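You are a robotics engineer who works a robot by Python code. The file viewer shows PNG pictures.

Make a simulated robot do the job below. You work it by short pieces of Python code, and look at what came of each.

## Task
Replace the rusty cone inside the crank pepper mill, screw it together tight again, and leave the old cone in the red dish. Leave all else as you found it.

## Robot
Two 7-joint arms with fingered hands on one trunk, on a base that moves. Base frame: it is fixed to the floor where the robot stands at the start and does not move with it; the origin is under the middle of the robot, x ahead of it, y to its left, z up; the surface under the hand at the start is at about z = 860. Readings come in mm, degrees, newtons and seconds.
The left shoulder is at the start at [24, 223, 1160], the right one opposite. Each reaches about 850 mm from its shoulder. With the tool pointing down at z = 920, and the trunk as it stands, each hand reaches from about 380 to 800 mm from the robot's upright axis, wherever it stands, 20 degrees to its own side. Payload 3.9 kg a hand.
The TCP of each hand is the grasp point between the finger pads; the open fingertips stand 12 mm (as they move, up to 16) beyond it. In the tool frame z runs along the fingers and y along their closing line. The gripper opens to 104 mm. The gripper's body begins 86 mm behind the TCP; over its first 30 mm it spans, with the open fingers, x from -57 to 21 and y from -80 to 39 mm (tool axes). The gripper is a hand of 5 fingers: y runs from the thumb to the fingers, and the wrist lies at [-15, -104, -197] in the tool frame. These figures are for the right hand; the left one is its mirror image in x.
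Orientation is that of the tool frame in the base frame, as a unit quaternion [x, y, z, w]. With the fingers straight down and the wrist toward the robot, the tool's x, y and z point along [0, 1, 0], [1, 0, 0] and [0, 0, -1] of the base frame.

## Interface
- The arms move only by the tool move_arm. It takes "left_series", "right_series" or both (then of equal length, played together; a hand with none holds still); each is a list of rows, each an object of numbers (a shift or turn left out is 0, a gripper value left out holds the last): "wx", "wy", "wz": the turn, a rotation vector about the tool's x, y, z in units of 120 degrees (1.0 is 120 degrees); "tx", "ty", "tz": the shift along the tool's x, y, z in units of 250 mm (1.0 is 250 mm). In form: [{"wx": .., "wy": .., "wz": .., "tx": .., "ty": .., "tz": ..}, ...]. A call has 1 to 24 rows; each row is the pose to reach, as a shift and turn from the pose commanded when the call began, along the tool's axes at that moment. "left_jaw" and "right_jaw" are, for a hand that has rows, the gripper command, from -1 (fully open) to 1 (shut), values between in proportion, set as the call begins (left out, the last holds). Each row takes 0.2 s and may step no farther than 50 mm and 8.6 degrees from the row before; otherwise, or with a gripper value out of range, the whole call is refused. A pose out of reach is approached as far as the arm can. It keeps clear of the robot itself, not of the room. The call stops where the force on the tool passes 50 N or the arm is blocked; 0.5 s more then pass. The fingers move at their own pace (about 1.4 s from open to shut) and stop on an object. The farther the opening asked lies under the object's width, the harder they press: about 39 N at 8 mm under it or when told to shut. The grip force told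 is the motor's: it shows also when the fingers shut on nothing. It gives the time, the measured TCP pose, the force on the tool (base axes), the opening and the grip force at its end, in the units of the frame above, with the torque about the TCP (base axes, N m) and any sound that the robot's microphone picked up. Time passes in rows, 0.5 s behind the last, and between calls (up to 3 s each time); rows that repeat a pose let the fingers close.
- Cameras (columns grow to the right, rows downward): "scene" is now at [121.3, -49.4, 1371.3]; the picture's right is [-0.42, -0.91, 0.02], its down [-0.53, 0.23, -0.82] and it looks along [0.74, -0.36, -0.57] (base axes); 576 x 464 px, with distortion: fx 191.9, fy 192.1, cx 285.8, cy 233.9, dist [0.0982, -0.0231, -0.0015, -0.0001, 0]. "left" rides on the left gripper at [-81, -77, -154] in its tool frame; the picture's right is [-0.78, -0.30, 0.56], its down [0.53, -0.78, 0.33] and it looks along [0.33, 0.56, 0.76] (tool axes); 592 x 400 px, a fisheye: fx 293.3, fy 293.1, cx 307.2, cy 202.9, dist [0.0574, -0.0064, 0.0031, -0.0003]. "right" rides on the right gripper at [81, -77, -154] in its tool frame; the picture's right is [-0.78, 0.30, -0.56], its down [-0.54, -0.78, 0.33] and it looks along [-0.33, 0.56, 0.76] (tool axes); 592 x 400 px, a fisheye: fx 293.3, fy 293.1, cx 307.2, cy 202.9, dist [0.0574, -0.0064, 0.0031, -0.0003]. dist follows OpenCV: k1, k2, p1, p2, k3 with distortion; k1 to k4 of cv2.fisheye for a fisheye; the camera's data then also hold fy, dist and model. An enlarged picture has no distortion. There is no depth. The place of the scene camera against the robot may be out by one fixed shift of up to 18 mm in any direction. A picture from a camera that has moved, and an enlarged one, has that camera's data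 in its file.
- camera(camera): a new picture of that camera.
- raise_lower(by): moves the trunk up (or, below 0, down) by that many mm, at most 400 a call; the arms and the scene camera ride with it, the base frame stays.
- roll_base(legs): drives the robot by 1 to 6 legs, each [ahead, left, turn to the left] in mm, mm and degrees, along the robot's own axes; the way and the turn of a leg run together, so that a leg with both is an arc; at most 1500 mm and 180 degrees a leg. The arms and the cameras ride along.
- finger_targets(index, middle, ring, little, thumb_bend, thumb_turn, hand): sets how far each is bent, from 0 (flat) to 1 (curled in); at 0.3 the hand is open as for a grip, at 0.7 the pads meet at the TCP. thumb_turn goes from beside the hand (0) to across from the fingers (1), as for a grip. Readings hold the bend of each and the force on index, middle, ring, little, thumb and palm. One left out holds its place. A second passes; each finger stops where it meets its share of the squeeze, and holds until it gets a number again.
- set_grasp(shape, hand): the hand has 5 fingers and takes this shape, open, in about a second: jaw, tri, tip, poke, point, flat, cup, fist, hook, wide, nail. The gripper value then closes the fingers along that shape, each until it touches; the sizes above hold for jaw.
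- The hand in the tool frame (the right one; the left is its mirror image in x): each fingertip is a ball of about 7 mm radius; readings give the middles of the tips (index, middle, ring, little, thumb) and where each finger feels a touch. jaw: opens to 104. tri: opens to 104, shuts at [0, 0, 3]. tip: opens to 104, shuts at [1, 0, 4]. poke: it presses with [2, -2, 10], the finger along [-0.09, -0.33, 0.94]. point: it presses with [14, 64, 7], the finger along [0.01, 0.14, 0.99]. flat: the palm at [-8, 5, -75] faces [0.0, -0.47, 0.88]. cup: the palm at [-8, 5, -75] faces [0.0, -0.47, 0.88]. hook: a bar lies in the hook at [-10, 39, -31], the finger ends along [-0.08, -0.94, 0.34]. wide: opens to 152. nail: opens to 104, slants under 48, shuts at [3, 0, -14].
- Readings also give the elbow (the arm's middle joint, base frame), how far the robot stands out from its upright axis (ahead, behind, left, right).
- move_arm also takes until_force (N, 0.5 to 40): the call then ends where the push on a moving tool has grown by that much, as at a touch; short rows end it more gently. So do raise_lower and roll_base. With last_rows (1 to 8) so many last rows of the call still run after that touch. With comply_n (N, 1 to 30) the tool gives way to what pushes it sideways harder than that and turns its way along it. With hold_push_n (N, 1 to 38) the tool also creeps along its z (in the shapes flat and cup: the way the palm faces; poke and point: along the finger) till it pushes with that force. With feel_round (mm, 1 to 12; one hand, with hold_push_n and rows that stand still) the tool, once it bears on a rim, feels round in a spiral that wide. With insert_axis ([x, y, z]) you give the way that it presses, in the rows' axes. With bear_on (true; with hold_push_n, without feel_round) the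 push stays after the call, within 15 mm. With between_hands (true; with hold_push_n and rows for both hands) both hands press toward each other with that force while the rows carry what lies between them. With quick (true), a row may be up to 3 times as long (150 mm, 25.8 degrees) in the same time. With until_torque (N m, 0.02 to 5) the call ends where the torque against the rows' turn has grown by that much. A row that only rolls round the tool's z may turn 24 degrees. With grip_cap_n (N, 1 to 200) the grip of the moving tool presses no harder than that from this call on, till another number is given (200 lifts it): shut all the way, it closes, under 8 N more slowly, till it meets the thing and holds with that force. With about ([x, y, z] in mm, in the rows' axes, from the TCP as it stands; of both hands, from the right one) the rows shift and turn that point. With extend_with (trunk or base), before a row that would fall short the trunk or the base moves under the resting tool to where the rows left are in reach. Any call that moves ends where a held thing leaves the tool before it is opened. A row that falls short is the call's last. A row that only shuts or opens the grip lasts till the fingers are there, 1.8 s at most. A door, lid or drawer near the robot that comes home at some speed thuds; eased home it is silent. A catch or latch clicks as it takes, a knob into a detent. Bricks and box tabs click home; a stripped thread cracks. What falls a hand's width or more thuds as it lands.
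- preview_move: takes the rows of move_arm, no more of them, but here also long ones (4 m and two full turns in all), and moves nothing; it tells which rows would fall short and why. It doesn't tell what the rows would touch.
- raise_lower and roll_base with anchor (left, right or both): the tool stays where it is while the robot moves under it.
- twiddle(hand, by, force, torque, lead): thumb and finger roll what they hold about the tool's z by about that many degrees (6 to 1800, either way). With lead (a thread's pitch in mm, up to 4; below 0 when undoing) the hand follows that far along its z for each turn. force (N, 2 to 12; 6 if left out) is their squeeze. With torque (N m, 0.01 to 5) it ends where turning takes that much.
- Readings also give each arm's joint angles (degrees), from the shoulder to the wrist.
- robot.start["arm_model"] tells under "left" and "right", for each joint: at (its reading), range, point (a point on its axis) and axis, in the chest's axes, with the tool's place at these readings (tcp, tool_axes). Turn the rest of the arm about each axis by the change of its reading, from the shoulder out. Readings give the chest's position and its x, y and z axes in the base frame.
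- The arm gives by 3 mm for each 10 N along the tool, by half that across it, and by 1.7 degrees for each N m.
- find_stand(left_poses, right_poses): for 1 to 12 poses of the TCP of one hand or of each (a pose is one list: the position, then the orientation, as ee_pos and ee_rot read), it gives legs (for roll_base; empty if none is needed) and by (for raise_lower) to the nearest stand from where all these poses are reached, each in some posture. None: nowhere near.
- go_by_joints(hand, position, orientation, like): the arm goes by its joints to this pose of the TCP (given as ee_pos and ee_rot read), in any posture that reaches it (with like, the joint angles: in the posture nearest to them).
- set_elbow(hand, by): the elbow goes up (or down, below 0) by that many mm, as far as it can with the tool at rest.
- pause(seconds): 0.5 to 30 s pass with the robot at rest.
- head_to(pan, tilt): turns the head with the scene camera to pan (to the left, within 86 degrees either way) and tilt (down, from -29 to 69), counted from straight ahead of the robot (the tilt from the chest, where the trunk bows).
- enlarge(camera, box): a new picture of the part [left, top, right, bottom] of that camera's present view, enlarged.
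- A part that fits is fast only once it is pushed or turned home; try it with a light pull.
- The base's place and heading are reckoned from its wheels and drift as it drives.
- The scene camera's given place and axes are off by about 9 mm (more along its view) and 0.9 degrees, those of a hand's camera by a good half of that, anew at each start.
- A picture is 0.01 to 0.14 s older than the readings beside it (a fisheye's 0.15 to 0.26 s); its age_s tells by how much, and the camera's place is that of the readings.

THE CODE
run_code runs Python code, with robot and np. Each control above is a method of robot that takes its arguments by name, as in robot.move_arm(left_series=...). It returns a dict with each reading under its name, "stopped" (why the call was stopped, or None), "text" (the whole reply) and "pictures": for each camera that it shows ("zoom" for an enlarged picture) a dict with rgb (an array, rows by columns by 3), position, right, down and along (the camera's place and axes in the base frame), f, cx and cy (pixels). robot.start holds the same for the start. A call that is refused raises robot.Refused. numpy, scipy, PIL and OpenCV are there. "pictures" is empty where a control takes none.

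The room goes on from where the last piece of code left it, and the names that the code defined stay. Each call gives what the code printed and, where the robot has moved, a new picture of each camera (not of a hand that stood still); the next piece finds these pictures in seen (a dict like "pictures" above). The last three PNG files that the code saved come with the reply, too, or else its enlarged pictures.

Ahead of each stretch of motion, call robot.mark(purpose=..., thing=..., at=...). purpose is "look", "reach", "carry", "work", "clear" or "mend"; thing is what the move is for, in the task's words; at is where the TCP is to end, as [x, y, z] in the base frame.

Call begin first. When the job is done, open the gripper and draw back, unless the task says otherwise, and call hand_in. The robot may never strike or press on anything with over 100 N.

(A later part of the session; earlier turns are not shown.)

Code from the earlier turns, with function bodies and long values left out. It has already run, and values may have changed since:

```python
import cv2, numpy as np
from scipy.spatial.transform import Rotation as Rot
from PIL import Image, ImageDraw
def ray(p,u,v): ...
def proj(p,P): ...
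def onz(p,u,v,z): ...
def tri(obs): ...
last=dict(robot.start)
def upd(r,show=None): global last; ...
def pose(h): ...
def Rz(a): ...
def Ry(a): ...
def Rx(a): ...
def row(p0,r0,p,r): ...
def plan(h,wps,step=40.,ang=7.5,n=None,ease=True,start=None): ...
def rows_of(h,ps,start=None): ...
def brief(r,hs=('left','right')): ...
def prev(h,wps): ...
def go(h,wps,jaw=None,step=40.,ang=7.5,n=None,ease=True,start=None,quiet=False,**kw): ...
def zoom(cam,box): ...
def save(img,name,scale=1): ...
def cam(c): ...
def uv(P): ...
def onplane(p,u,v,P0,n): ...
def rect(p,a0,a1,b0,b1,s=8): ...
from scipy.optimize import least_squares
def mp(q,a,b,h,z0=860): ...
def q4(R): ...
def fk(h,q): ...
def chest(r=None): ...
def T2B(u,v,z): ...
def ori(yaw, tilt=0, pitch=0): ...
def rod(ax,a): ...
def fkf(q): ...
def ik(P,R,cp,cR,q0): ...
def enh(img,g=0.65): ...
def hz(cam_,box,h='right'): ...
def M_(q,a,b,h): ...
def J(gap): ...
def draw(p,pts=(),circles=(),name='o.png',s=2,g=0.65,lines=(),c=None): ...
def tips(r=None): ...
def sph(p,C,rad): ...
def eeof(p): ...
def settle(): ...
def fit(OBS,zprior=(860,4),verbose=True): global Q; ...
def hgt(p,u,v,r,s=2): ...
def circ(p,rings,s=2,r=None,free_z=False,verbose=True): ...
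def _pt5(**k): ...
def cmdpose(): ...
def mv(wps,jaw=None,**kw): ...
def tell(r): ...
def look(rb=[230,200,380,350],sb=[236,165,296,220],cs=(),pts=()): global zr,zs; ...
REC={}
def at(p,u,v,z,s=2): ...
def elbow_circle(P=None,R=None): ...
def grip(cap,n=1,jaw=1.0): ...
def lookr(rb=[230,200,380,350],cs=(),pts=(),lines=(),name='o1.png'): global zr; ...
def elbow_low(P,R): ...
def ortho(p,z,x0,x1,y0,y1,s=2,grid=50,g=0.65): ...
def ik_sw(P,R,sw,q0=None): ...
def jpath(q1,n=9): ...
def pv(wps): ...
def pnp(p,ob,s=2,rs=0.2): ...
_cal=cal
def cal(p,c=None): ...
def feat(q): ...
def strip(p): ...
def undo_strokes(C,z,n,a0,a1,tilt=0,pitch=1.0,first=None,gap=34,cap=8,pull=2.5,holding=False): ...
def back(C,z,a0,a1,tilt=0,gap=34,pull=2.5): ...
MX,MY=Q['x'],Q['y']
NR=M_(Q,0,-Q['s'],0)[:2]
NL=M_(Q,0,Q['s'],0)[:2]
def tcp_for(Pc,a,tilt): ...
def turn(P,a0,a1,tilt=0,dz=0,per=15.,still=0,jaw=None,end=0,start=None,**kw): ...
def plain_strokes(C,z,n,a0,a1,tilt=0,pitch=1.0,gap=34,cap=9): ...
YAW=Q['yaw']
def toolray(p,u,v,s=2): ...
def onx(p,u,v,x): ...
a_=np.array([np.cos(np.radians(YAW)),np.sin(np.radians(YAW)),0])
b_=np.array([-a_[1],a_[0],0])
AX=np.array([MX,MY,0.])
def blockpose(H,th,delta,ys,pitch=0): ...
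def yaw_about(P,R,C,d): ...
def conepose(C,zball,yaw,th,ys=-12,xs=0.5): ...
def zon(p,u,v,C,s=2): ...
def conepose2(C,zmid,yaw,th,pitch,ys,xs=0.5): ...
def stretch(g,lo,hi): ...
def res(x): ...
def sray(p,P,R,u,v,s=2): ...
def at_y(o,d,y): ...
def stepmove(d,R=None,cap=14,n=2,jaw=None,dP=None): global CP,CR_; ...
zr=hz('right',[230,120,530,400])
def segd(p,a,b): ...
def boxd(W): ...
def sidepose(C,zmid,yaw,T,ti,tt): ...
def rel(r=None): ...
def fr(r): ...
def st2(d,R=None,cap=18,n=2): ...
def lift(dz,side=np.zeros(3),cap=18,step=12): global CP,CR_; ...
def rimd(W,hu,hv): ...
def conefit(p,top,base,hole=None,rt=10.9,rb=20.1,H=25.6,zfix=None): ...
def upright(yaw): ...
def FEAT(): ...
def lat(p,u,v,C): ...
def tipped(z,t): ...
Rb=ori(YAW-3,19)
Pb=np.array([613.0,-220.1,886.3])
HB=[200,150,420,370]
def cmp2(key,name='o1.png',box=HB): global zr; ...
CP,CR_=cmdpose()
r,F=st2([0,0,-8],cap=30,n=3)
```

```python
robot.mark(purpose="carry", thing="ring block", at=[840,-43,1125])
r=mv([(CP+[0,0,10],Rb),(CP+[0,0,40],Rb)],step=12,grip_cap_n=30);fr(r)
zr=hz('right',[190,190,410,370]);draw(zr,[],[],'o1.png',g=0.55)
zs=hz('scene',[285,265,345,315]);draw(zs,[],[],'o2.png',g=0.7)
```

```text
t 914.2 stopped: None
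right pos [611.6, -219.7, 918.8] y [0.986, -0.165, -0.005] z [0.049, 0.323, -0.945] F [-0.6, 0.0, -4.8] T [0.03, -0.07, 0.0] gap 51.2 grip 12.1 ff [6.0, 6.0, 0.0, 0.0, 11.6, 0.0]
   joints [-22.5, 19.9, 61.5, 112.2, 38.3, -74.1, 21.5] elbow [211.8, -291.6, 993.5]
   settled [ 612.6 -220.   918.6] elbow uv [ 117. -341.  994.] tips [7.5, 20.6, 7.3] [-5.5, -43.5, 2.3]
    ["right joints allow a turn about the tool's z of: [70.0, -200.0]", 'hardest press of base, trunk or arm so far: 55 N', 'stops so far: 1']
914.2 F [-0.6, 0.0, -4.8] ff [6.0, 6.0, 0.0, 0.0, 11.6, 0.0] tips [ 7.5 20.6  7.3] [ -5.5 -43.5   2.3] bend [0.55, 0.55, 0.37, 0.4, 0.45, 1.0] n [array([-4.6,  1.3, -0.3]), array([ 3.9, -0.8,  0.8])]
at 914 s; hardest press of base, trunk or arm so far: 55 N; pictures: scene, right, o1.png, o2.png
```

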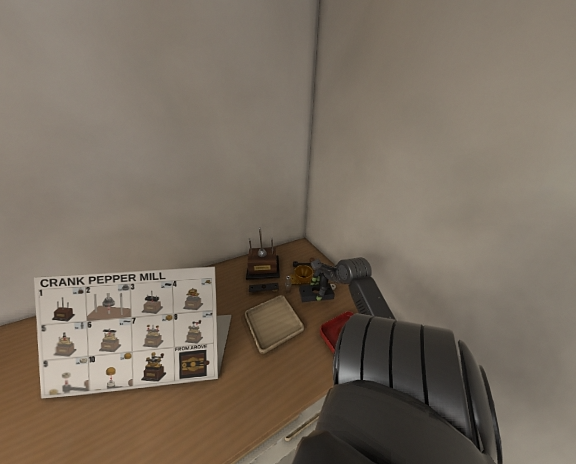

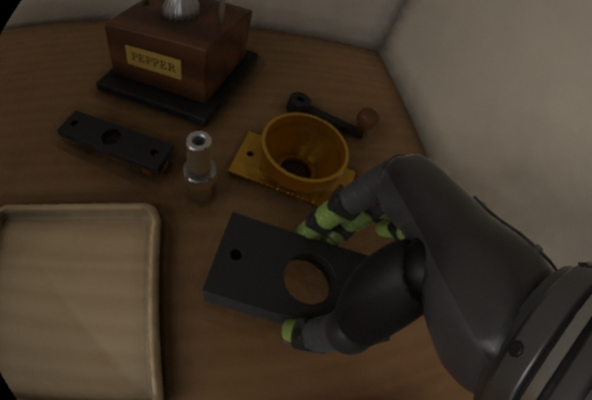

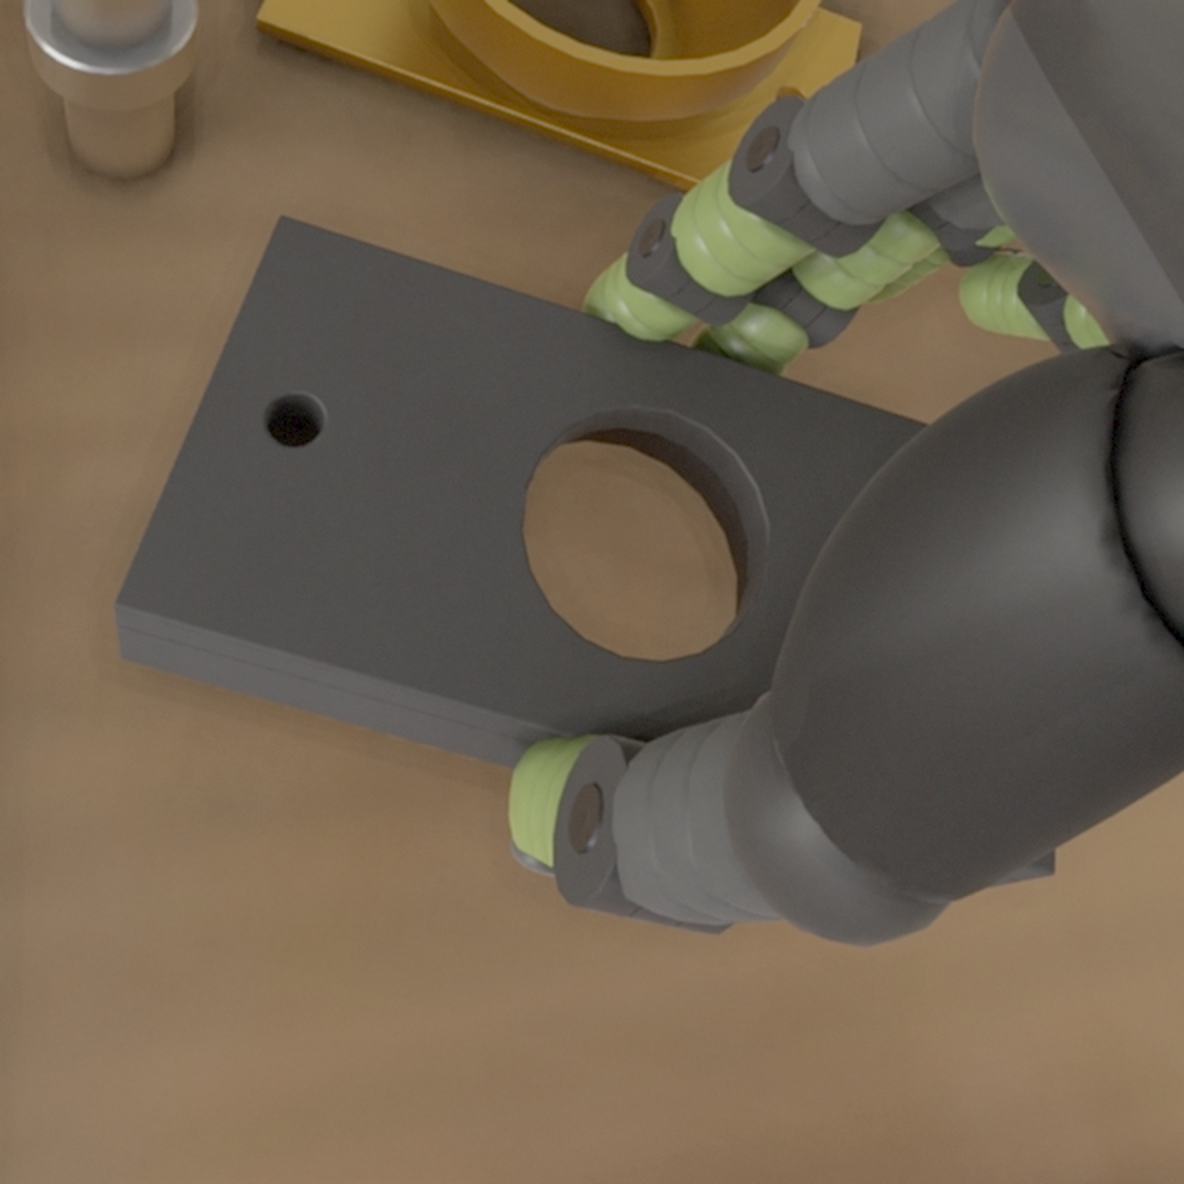

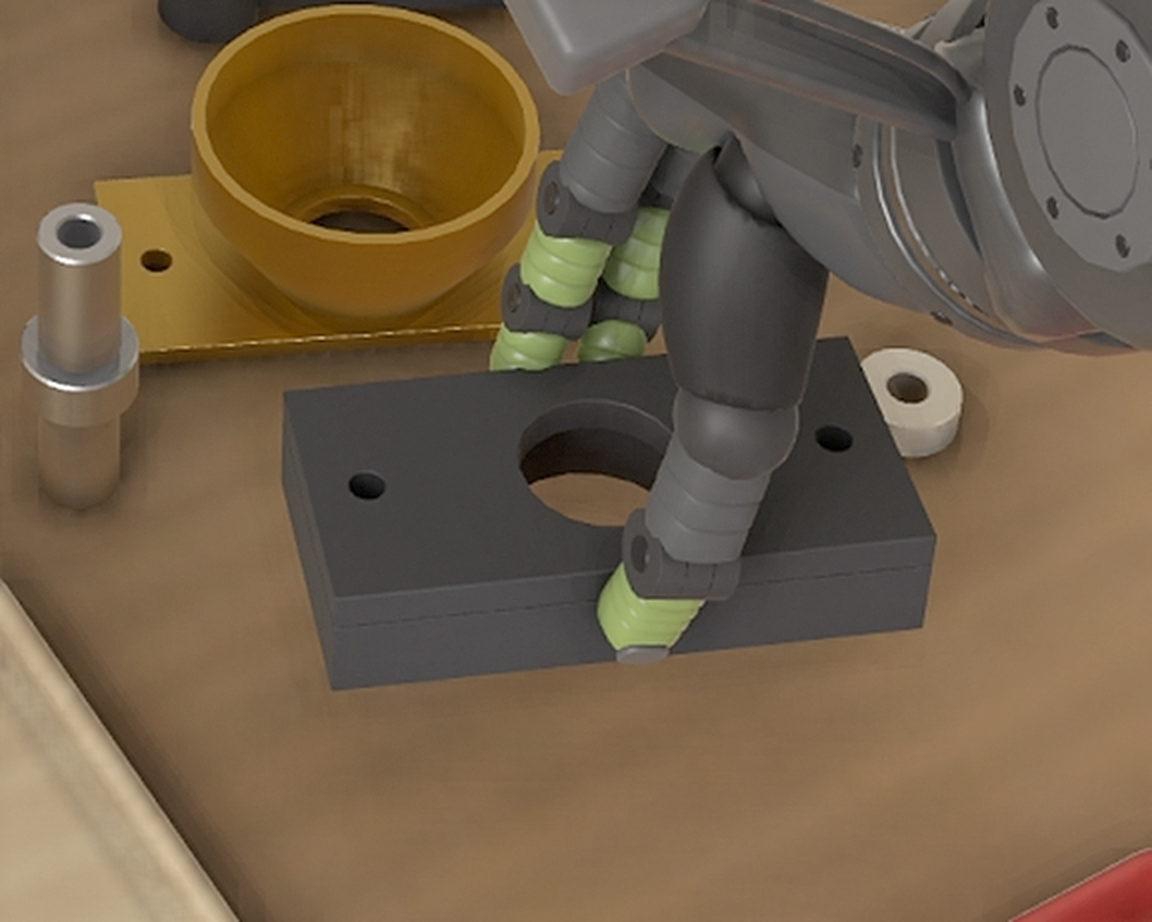

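```python
def objfit(views,x0,prior=None,verbose=True,dims=None):
    """views: [(picture,[(point3,(u,v))..])]; first is the hand's. Gives the thing's origin and turn in the tool frame"""
    P,R=eeof(views[0][0]);d0=np.array(dims or [],float)
    def res(x):
        Ro=Rot.from_rotvec(np.radians(x[3:6]));out=[]
        for i,(p,ob) in enumerate(views):
            W=x[:3]+Ro.apply(np.array([f(x[9:]) if callable(f) else f for f,_ in ob],float))
            if i: W=W+x[6:9]
            out.append((((proj(_cal(p,None),W)+.5)*2-.5)-np.array([q for _,q in ob])).ravel()/1.5)
        return np.r_[np.concatenate(out),x[6:9]/1.5,(x[9:]-d0)/0.4,[] if prior is None else x[3:5]/prior]
    f=least_squares(res,np.r_[x0,0,0,0,d0],loss='soft_l1');x=f.x;Ro=Rot.from_rotvec(np.radians(x[3:6]))
    if verbose: print('origin',x[:3],'rotvec',np.round(x[3:6],2).tolist(),'scene shift',x[6:9],'dims',x[9:],'res',f.fun[:sum(2*len(o) for _,o in views)]*1.5)
    return R.inv().apply(x[:3]-P),R.inv()*Ro
cn=lambda sa,sb,t:(lambda d:[sa*d[0],sb*d[1],t*d[2]])
hl=lambda sb:(lambda d:[0,sb*47.9,d[2]])
vh=[(cn(1,1,1),(282,215)),(cn(-1,1,1),(115,604)),(cn(-1,1,0),(121,657)),(hl(1),(296,419)),(hl(0),(646,533)),(cn(-1,-1,1),(1055,873))]
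vs=[(cn(1,1,1),(284,392)),(cn(-1,1,1),(335,597)),(cn(-1,1,0),(332,689)),(cn(-1,-1,1),(935,535)),(cn(-1,-1,0),(922,627)),(cn(1,-1,1),(849,337)),(hl(1),(367,485)),(hl(-1),(834,438))]
bo,bR=objfit([(zr,vh),(zs,vs)],[604,-215,897,0,0,-4],dims=[28,60,26])
bo1,bR1=objfit([(zr,vh)],[604,-215,897,0,0,-4],dims=[28,60,26])
print(bo,bo1)
def place(bo,bR,z,C=None,yaw=YAW):
    C=[MX,MY] if C is None else C
    R=Rz(yaw)*bR.inv();return np.array([C[0],C[1],z])-R.apply(bo),R
for z in (1095,942):
    P,R=place(bo,bR,z);print(P,np.round((R*ori(YAW,19).inv()).as_rotvec(degrees=True),2).tolist(),'stud top in tool',R.inv().apply(np.r_[NR[:2],1032.3]-P),'rod',R.inv().apply(np.array([MX,MY,P[2]+80])-P))
Pr,Rr=REC['block_on']['cmd'];print('then',Rr.inv().apply(np.r_[NR[:2],1032.3]-Pr),Rr.inv().apply(np.array([MX,MY,Pr[2]+80])-Pr))
```

```text
origin [ 599.9 -219.9  897.3] rotvec [-0.12, 2.33, -4.02] scene shift [-0.2 -0.8 -1. ] dims [27.6 59.7 25.6] res [-0.5  1.6  0.  -0.8 -0.1 -0.1 -0.1  0.7  2.  -4.9 -0.5  0.7  0.2 -0.8  0.  -0.1 -0.4  0.8  1.   0.   0.2  0.5 -1.2 -0.7 -0.  -0.2 -0.1  0.1]
origin [ 600.2 -220.   896.5] rotvec [-0.25, 2.11, -4.01] scene shift [-0. -0. -0.] dims [27.8 59.8 26. ] res [-0.6  0.4 -0.6 -0.2  0.2  0.3  0.5  0.5  1.7 -5.7 -0.7  0.6]
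[ -8.9 -12.6  19.5] [ -9.2 -12.2  20.2]
[ 843.2  -38.6 1116.8] [0.19, -2.29, -5.46] stud top in tool [-74.9 -10.4  62.7] rod [ 25.2  -8.6 -76.4]
[843.2 -38.6 963.8] [0.19, -2.29, -5.46] stud top in tool [-23.7  -4.5 -81.4] rod [ 25.2  -8.6 -76.4]
then [-19.5 -14.8 -79.4] [ 29.5 -14.7 -74.5]
at 914 s; hardest press of base, trunk or arm so far: 55 N; pictures: none, as the robot has not moved
```

```python
bo=(bo+bo1)/2
Pa,Ra=place(bo,bR,1098);Pc,Rc=place(bo,bR,1032.3+12)
P0,R0_=cmdpose()
r=mv([(P0+[10,0,70],R0_),(Pa+[-90,-70,0],Ra),(Pa+[-10,-8,3],Ra),(Pa+[0,0,-8],Ra),(Pc,Rc)],step=28,grip_cap_n=30);fr(r)
zr=hz('right',[190,190,410,370]);draw(zr,[],[],'o1.png',g=0.55)
zs=hz('scene',[238,212,286,252]);draw(zs,[],[],'o2.png',g=0.7)
```

```text
t 918.8 stopped: None
right pos [843.7, -38.6, 1064.1] y [0.977, -0.21, 0.041] z [0.108, 0.319, -0.941] F [-0.3, -0.3, -5.8] T [0.03, -0.09, 0.01] gap 51.2 grip 12.1 ff [6.1, 5.7, 0.1, 0.1, 11.8, 0.1]
   joints [31.6, 55.9, 5.8, 72.6, 32.1, -73.6, 47.2] elbow [466.1, -218.8, 1132.2]
   settled [ 844.3  -39.5 1064.7] elbow uv [ 382. -346. 1132.] tips [7.5, 20.6, 7.3] [-5.5, -43.5, 2.3]
    ["right joints allow a turn about the tool's z of: [70.0, -80.0]", 'hardest press of base, trunk or arm so far: 55 N', 'stops so far: 1']
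918.8 F [-0.3, -0.3, -5.8] ff [6.1, 5.7, 0.1, 0.1, 11.8, 0.1] tips [ 7.5 20.6  7.3] [ -5.5 -43.5   2.3] bend [0.55, 0.55, 0.37, 0.4, 0.45, 1.0] n [array([-4.8,  0.2, -0.1]), array([ 4.9, -0.3,  1. ])]
at 919 s; hardest press of base, trunk or arm so far: 55 N; pictures: scene, right, o1.png, o2.png
```

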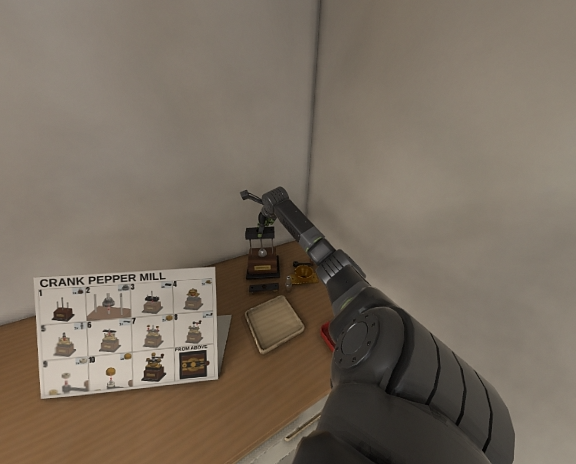

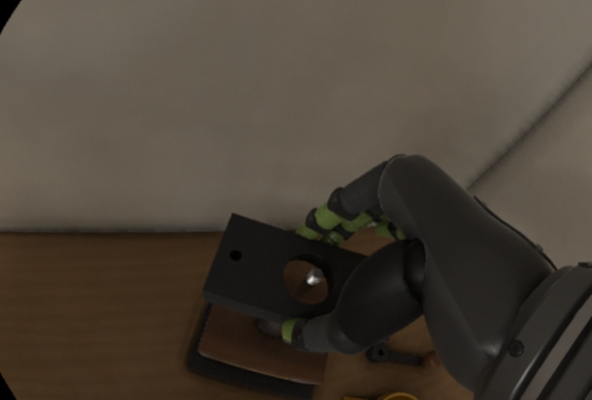

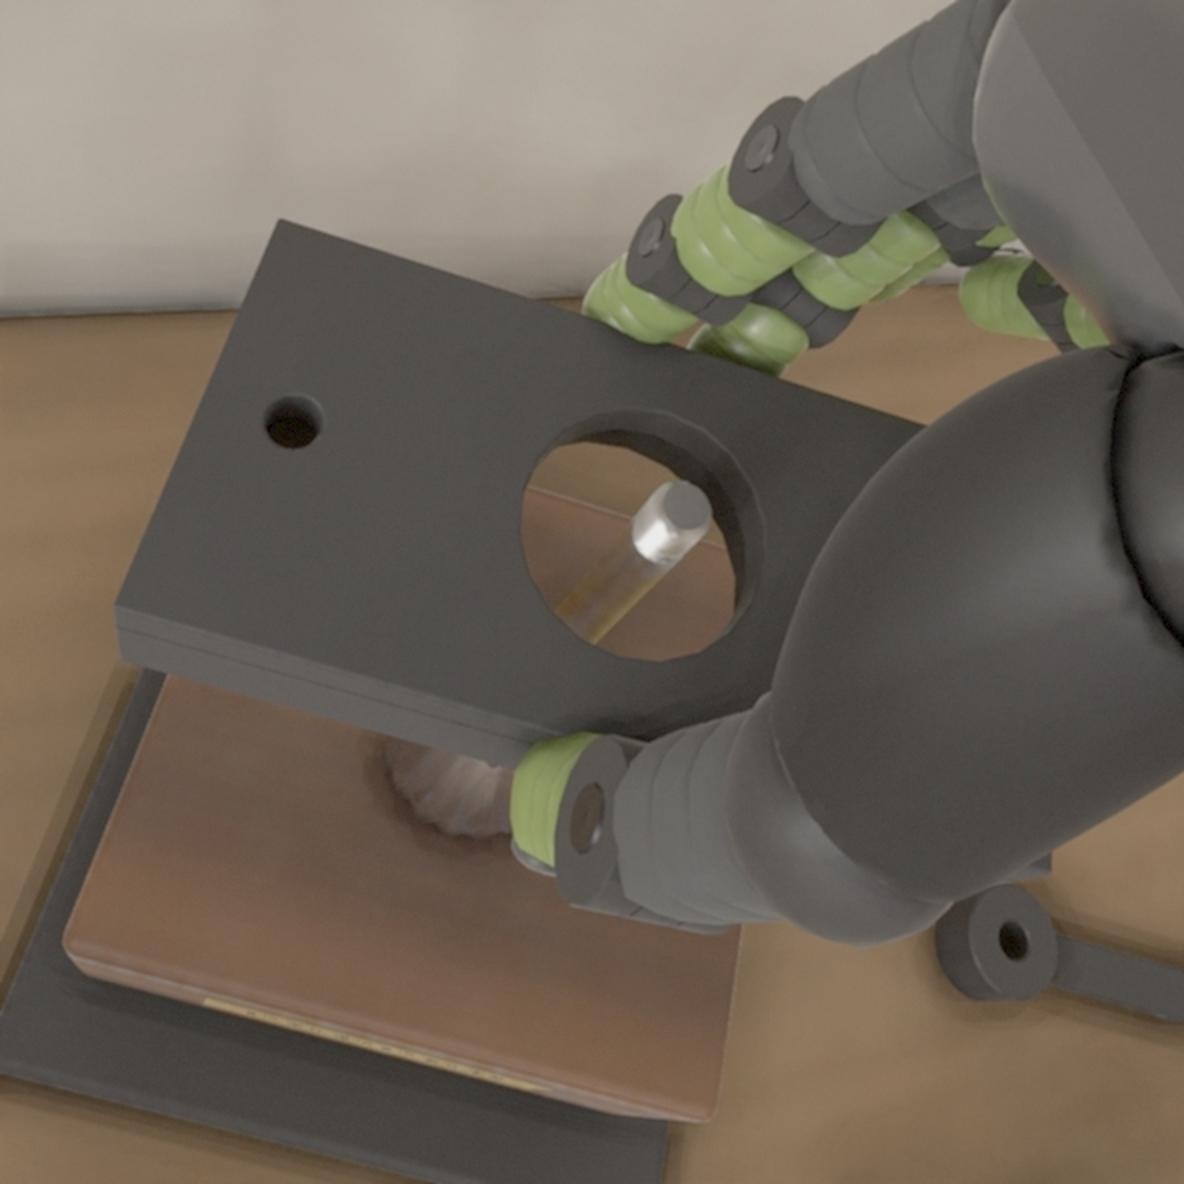

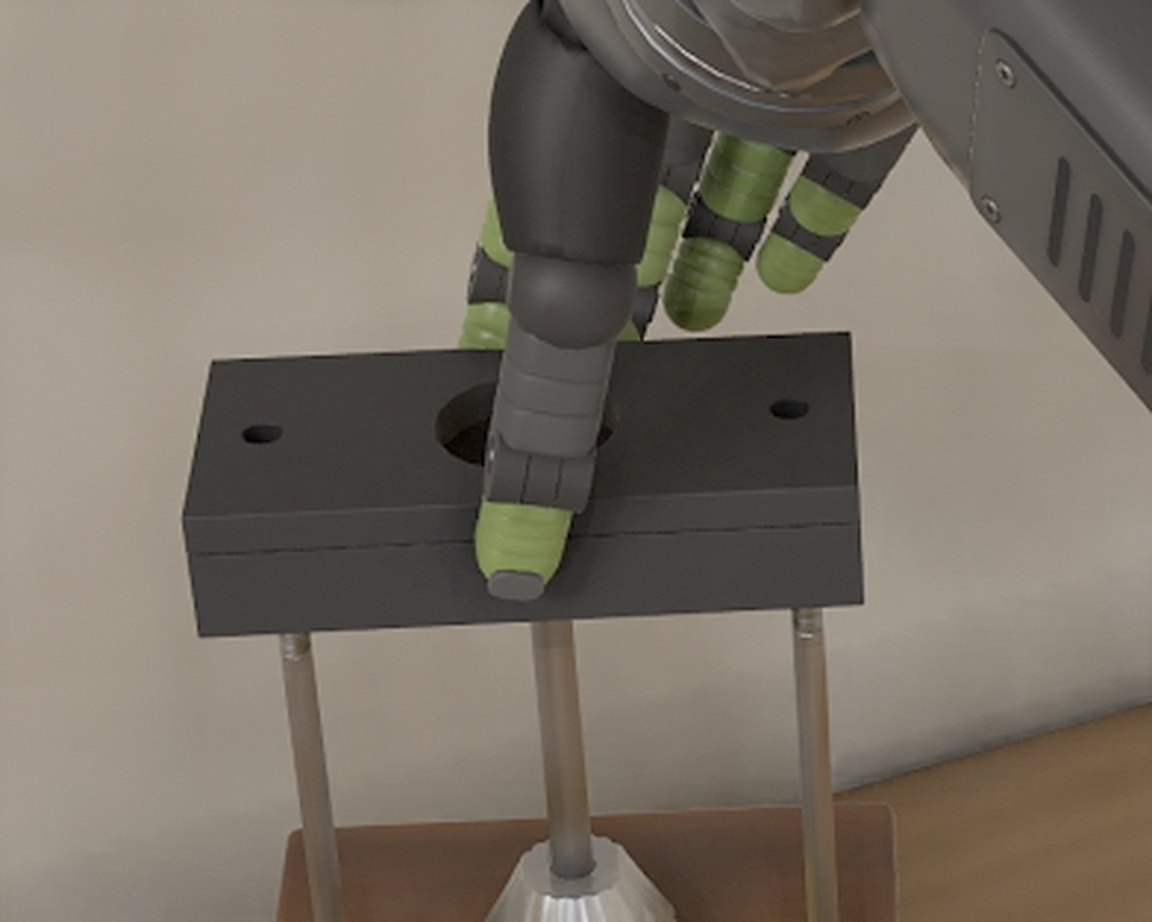

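```python
vh=[(cn(1,1,1),(279,218)),(cn(-1,1,1),(115,606)),(cn(-1,1,0),(121,660)),(hl(1),(294,421)),(hl(0),(642,534)),(cn(-1,-1,1),(1051,871))]
vs=[(cn(1,1,1),(212,360)),(cn(-1,1,1),(183,517)),(cn(-1,1,0),(199,636)),(cn(-1,-1,1),(857,486)),(cn(-1,-1,0),(863,603)),(cn(1,-1,1),(850,332)),(hl(1),(262,433)),(hl(-1),(790,409))]
bo,bR=objfit([(zr,vh),(zs,vs)],[831,-38,1044,0,0,-7],dims=[27.7,59.7,25.7])
vP,vR=pnp(zr,{'rod':(686,505),'b1FL':(62,943),'b1FR':(716,1121)})
print('block by hand camera',vP+vR.apply(bo),np.round((vR*bR).as_rotvec(degrees=True),2).tolist())
for nm,uvp,C in [('holeL',(262,433),NL),('studL',(295,650),NL),('studL',(325,900),NL),('holeR',(790,409),NR),('studR',(808,625),NR),('studR',(821,900),NR),('rod',(555,640),AX),('rod',(571,850),AX)]: print(nm,lat(zs,*uvp,C))
```

```text
origin [ 832.8  -38.7 1042.2] rotvec [-0.12, -0.24, -6.35] scene shift [-0.6  1.3 -0.4] dims [27.7 59.6 25.4] res [ 0.3  0.9 -0.7  0.5 -0.2 -0.8 -0.2  0.9  2.9 -5.8 -0.5  0.2  0.5  0.1 -0.7 -0.4  0.2  0.1  0.4 -0.9 -0.1  1.1 -0.3 -0.2  0.9  0.1 -0.6  0.1]
visual TCP [ 844.3  -37.5 1065.2] shift [-0.   2.   0.5] rot [-0.02, 0.15, 0.04] res [-0.1 -0.4  0.1  1.4 -0.2  0.2]
block by hand camera [ 832.7  -36.7 1042.7] [-0.15, -0.09, -6.31]
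holeL (0.73, [-0.04, 1.0, 0.0])
studL (-0.34, [-0.04, 1.0, 0.0])
studL (-0.13, [-0.04, 1.0, 0.0])
holeR (0.6, [0.1, 1.0, -0.0])
studR (-0.66, [0.1, 1.0, -0.0])
studR (-0.45, [0.1, 1.0, -0.0])
rod (-0.97, [0.03, 1.0, -0.0])
rod (-0.52, [0.03, 1.0, -0.0])
at 919 s; hardest press of base, trunk or arm so far: 55 N; pictures: none, as the robot has not moved
```

```python
P0,R0_=cmdpose();R1=Rz(-0.5)*Rc
P1=Pc+Rc.apply(bo)-R1.apply(bo)+[-1.3,-1.2,0];print(P0,Pc,P1)
r=mv([(P1+[0,0,-5],R1),(P1+[0,0,-26],R1)],step=2.2,ease=False,until_force=4,grip_cap_n=30);fr(r)
zr=hz('right',[190,190,410,370]);draw(zr,[],[],'o1.png',g=0.55)
zs=hz('scene',[238,217,286,257]);draw(zs,[],[],'o2.png',g=0.7)
```

```text
[ 843.   -38.5 1066.4] [ 843.   -38.5 1066.5] [ 841.7  -39.8 1066.5]
t 921.9 stopped: stopped in row 12 (right hand): the force on the tool changed by as much as was asked; the commanded pose now lies on the row's line, as far along as the tool got
right pos [843.4, -40.5, 1043.9] y [0.975, -0.217, 0.039] z [0.108, 0.318, -0.942] F [0.1, 0.9, -2.4] T [-0.02, -0.06, 0.04] gap 51.2 grip 12.6 ff [6.4, 6.6, 0.0, 0.0, 12.0, 0.1]
   joints [28.3, 54.9, 7.0, 73.0, 31.4, -71.5, 48.3] elbow [457.6, -225.6, 1121.6]
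   settled [ 841.   -39.5 1045. ] elbow uv [ 372. -350. 1122.] tips [8.4, 20.4, 7.2] [-5.6, -42.9, 3.0]
    ["right joints allow a turn about the tool's z of: [70.0, -80.0]", 'hardest press of base, trunk or arm so far: 55 N', 'stops so far: 1', "stopped in row 12 (right hand): the force on the tool changed by as much as was asked; the commanded pose now lies on the row's line, as far along as the tool got"]
921.9 F [0.1, 0.9, -2.4] ff [6.4, 6.6, 0.0, 0.0, 12.0, 0.1] tips [ 8.4 20.4  7.2] [ -5.6 -42.9   3. ] bend [0.55, 0.55, 0.37, 0.4, 0.46, 1.0] n [array([-4.3, -0.7,  0. ]), array([5.2, 0.6, 2.1])]
at 922 s; hardest press of base, trunk or arm so far: 55 N; pictures: scene, right, o1.png, o2.png
```

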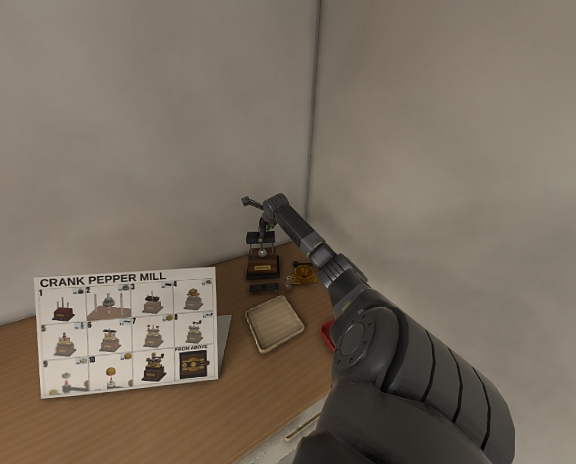

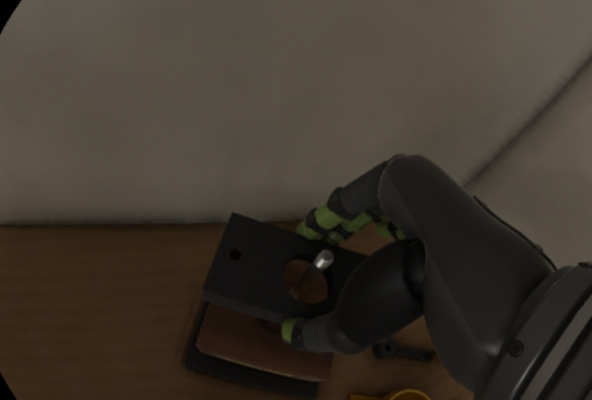

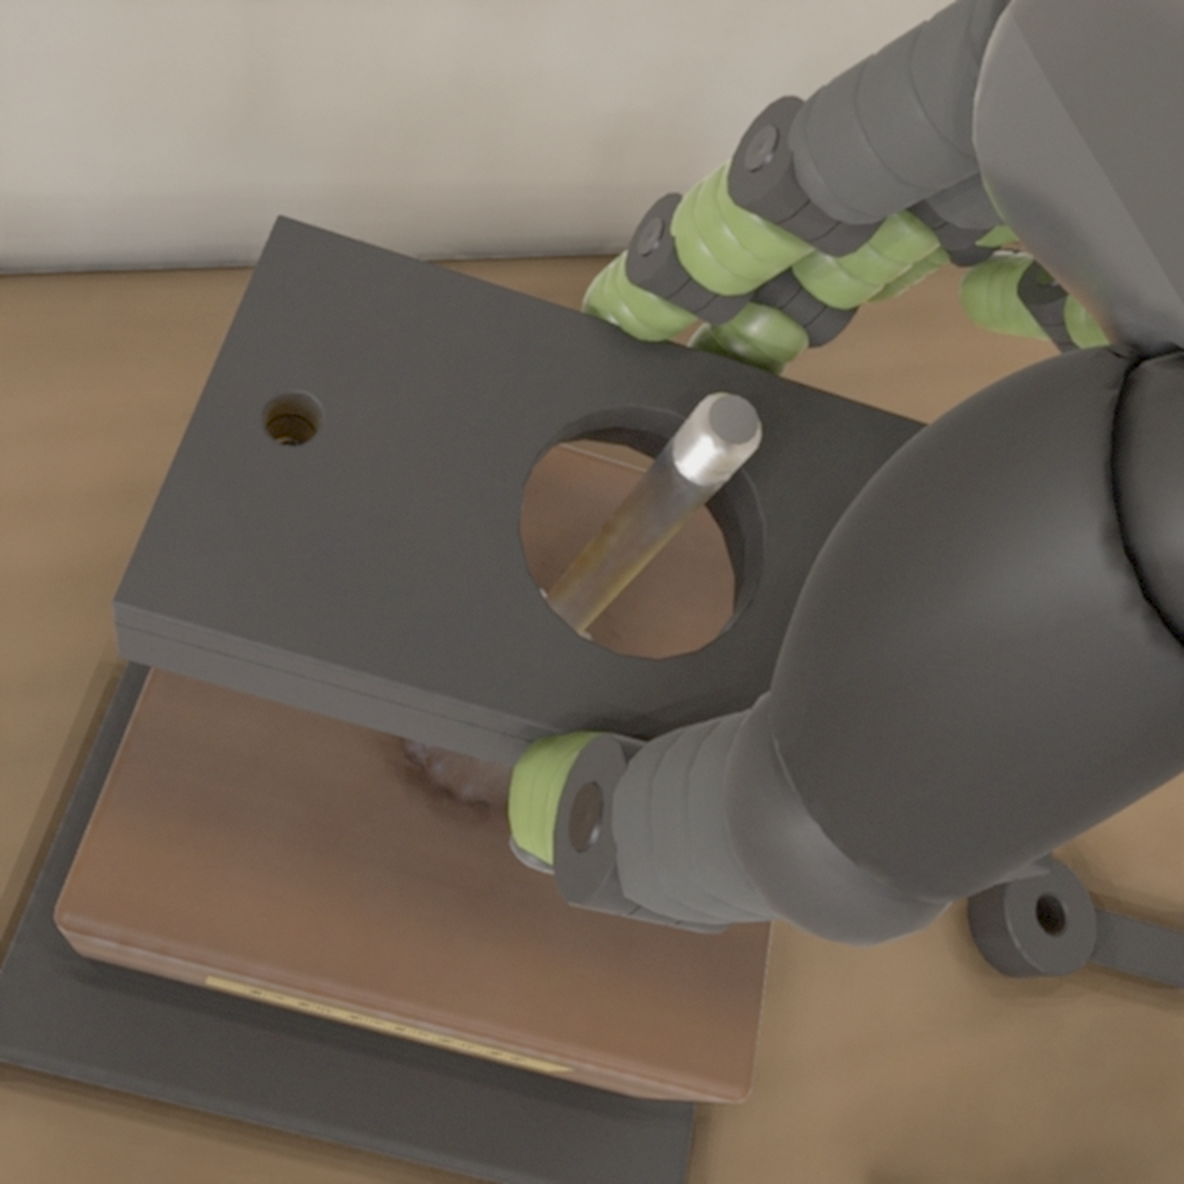

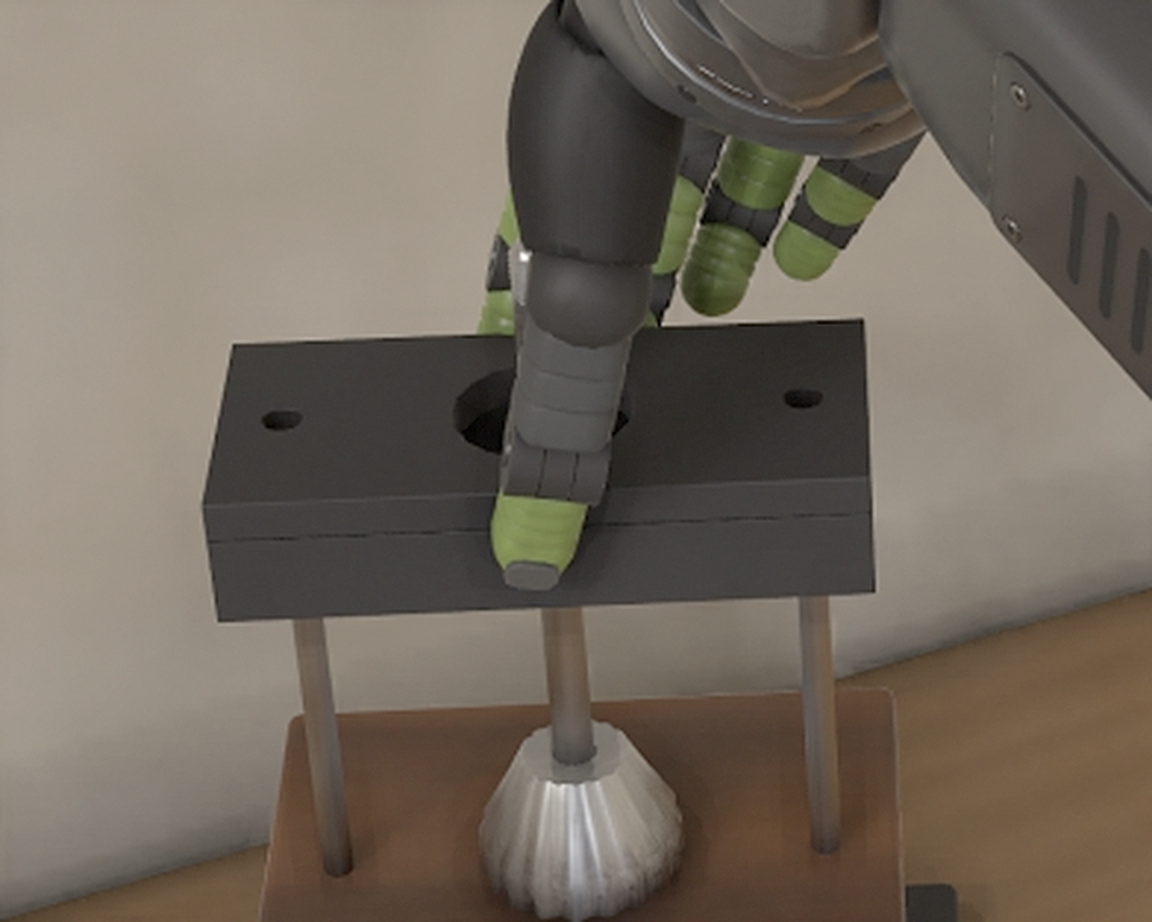

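```python
CP,CR_=cmdpose();CR_=R1;print(CP)
r,F=st2([0,0.7,-2.5],cap=30,n=3);print(r['right_mean force'])
r,F=st2(0.4*np.r_[F[:2],0]+[0,0,-3],cap=30,n=3);print(r['right_mean force'])
```

```text
[ 841.8  -39.8 1044. ]
cz 1041.5 z 1043.7 F [1.1 0.4 1.4] T [-0.03, -0.03, 0.0] ff 6.5 12.1 gap 51.2 tips [8.4, 20.4, 7.2] [-5.6, -42.9, 3.0] dn -0.4 1.4 
      side y 1.4 e -0.0 z -0.1 bend [0.55, 0.55, 0.37, 0.4, 0.46, 1.0]
[1.39, -0.21, -0.15]
cz 1038.5 z 1043.8 F [-1.3 -0.8  5.5] T [0.0, 0.05, 0.03] ff 6.1 13.6 gap 51.0 tips [8.4, 20.4, 7.2] [-5.9, -44.3, 2.3] dn 0.0 1.2 
      side y -0.4 e -0.9 z 5.1 bend [0.55, 0.55, 0.37, 0.4, 0.46, 1.0]
[-0.5, -0.83, 5.07]
at 923 s; hardest press of base, trunk or arm so far: 55 N; pictures: scene
```

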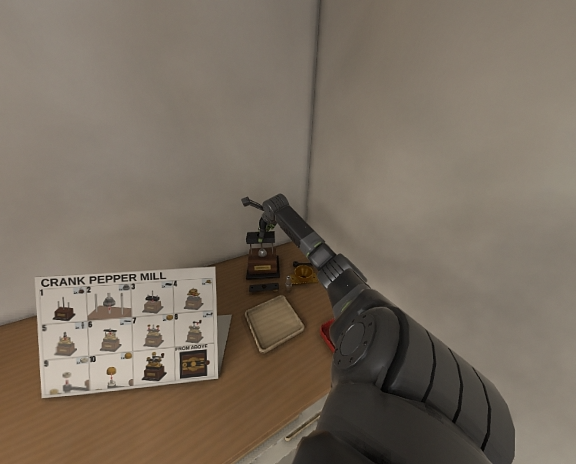

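```python
zr=hz('right',[190,190,410,370]);draw(zr,[],[],'o1.png',g=0.55)
zs=hz('scene',[243,224,281,254]);draw(zs,[],[],'o2.png',g=0.7)
zh=hz('right',[218,238,254,274]);draw(zh,[],[],'o3.png',g=0.45)
```

```text
at 923 s; hardest press of base, trunk or arm so far: 55 N; pictures: o1.png, o2.png, o3.png
```

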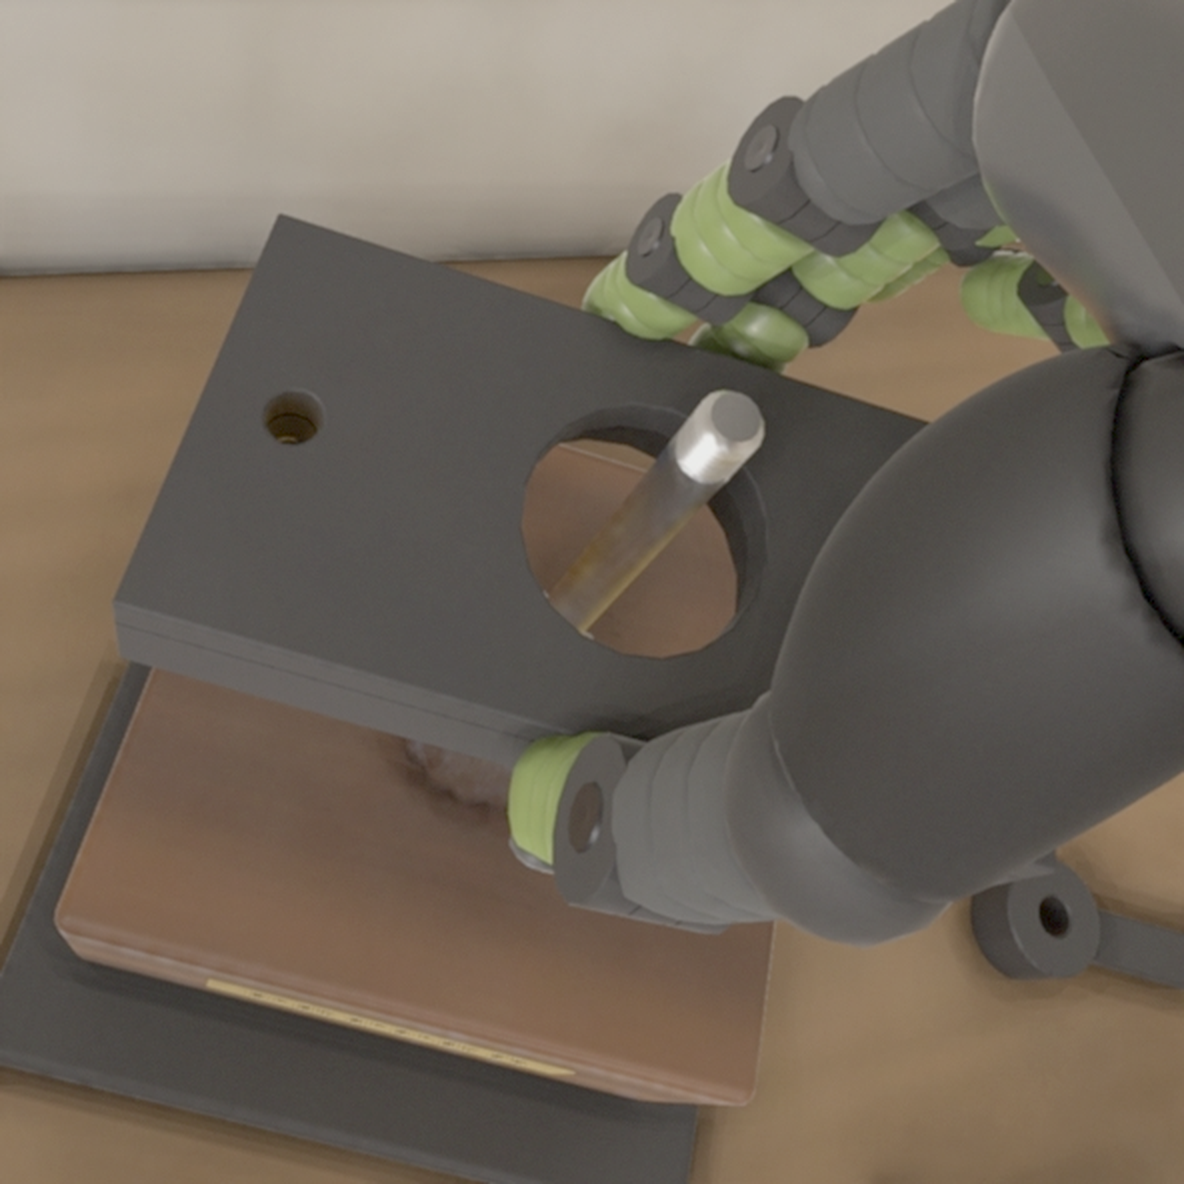

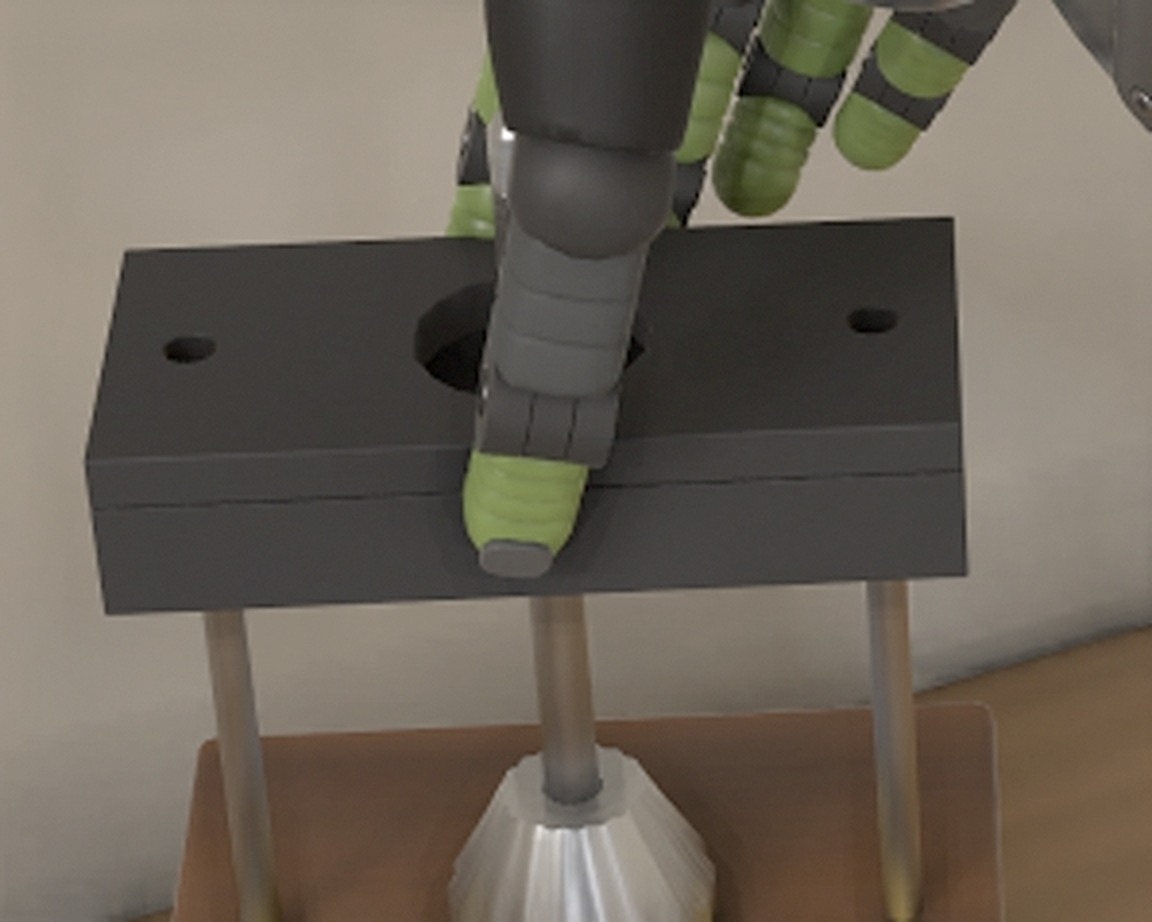

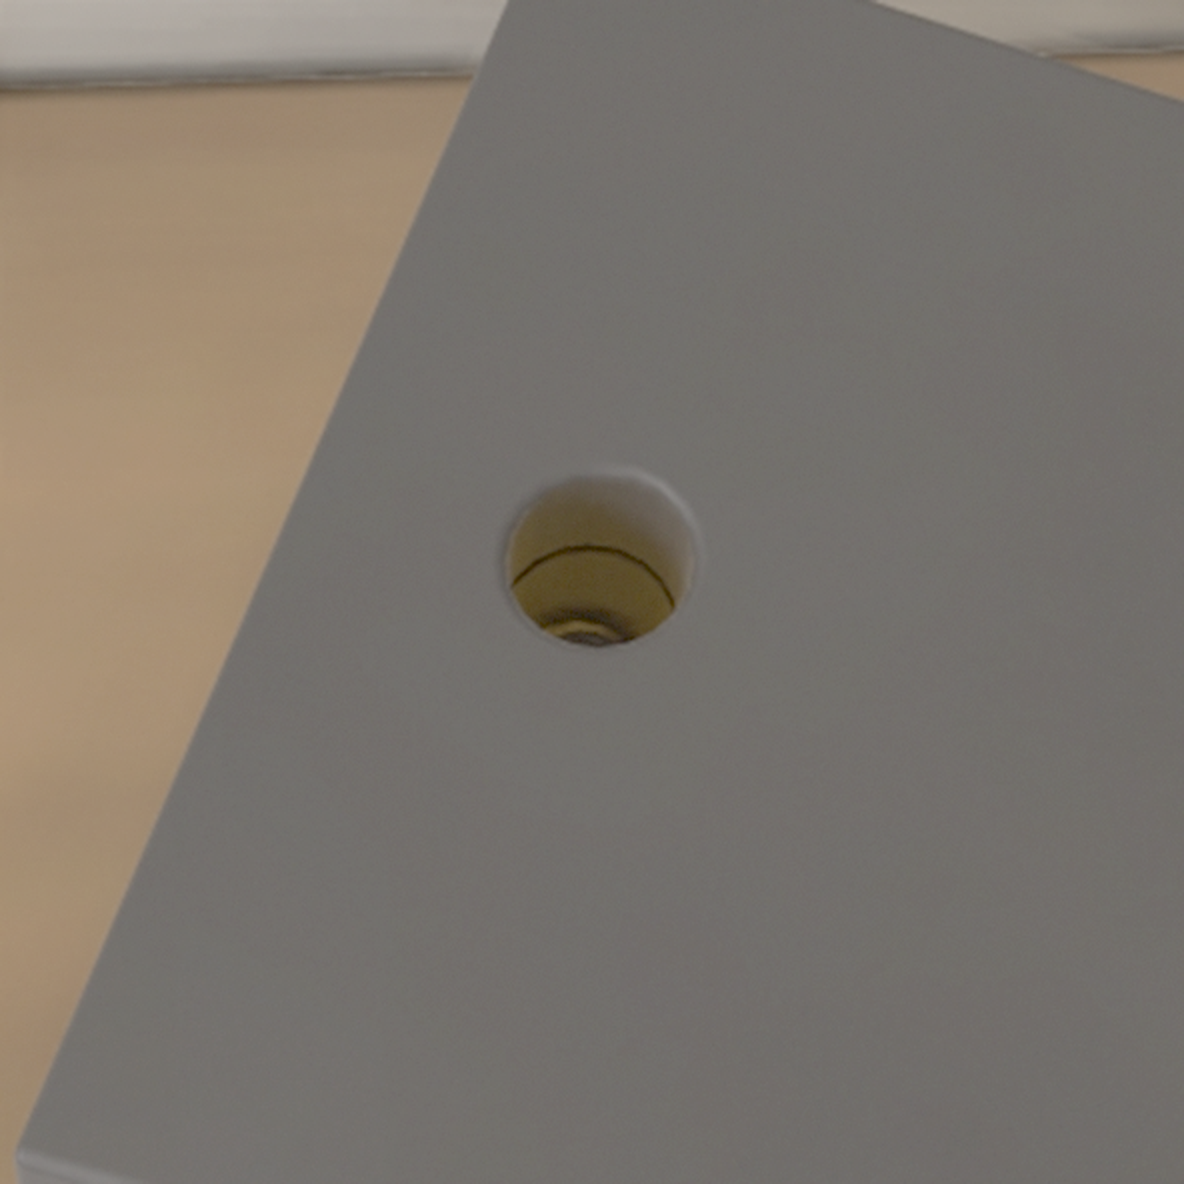

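```python
vh=[(cn(1,1,1),(279,214)),(cn(-1,1,1),(114,601)),(cn(-1,1,0),(121,656)),(hl(1),(294,417)),(hl(0),(644,530)),(cn(-1,-1,1),(1056,867))]
vs=[(cn(1,1,1),(125,251)),(cn(-1,1,1),(86,461)),(cn(-1,1,0),(106,613)),(cn(-1,-1,1),(958,421)),(cn(-1,-1,0),(968,574)),(cn(1,-1,1),(952,217)),(hl(1),(189,349)),(hl(-1),(873,320))]
bo2,bR2=objfit([(zr,vh),(zs,vs)],[831,-38,1022,0,0,-7],dims=[27.7,59.7,25.7])
vP,vR=pnp(zr,{'rod':(736,417),'b1FL':(54,916),'b1FR':(757,1103)})
B0=vP+vR.apply(bo2);BR_=vR*bR2
print('block by hand camera',B0,np.round(BR_.as_rotvec(degrees=True),2).tolist())
for s,N in((1,NL),(-1,NR)): print('hole bottom - stud',np.round(B0+BR_.apply([0,s*47.9,0])-np.r_[N[:2],0],2).tolist())
for nm,uvp,C in [('holeL',(189,349),NL),('studL',(225,625),NL),('studL',(258,900),NL),('holeR',(873,320),NR),('studR',(889,595),NR),('studR',(902,890),NR),('rod',(558,610),AX),('rod',(571,780),AX)]: print(nm,lat(zs,*uvp,C))
# the hole and the stud's tip in the close picture
q=dict(zh);c=cal(zh);P_,R_=eeof(zh);dR=vR*R_.inv();f_=dict(c);f_['position']=vP+dR.apply(c['position']-P_)
for k in('right','down','along'): f_[k]=dR.apply(c[k])
q['fix']=f_;HL=B0+BR_.apply([0,47.9,25.5])
draw(q,[],[(HL,3.7),(HL-[0,0,8.5],3.5),([NL[0],NL[1],1032.3],2.2),([NL[0],NL[1],1031.3],3)],'o3.png',g=0.45)
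```

```text
origin [ 830.4  -38.3 1021.9] rotvec [-0.12, -0.14, -6.78] scene shift [-0.1  0.  -1. ] dims [27.5 59.6 25.4] res [ 0.   1.   0.   0.4 -0.4 -0.4 -0.4  0.3  2.9 -5.9 -0.7  0.4  0.4  0.5 -1.3 -0.9  0.1  0.5  1.7  0.3 -1.3  0.2 -0.  -0.5  0.5  0.2 -0.  -0.4]
visual TCP [ 841.6  -38.5 1044. ] shift [-0.3  0.8  0.8] rot [0.0, 0.18, 0.05] res [ 0.  -0.4  0.4  1.9 -0.8  0.2]
block by hand camera [ 830.   -37.6 1022.8] [-0.13, 0.04, -6.73]
hole bottom - stud [-1.39, 0.3, 1022.66]
hole bottom - stud [-1.32, 0.38, 1022.89]
holeL (-0.29, [-0.04, 1.0, 0.0])
studL (-0.54, [-0.04, 1.0, 0.0])
studL (-0.38, [-0.04, 1.0, 0.0])
holeR (-0.43, [0.1, 1.0, -0.0])
studR (-0.69, [0.1, 1.0, -0.0])
studR (-0.35, [0.1, 1.0, -0.0])
rod (-0.6, [0.03, 1.0, -0.0])
rod (-0.33, [0.03, 1.0, -0.0])
at 923 s; hardest press of base, trunk or arm so far: 55 N; pictures: o3.png
```

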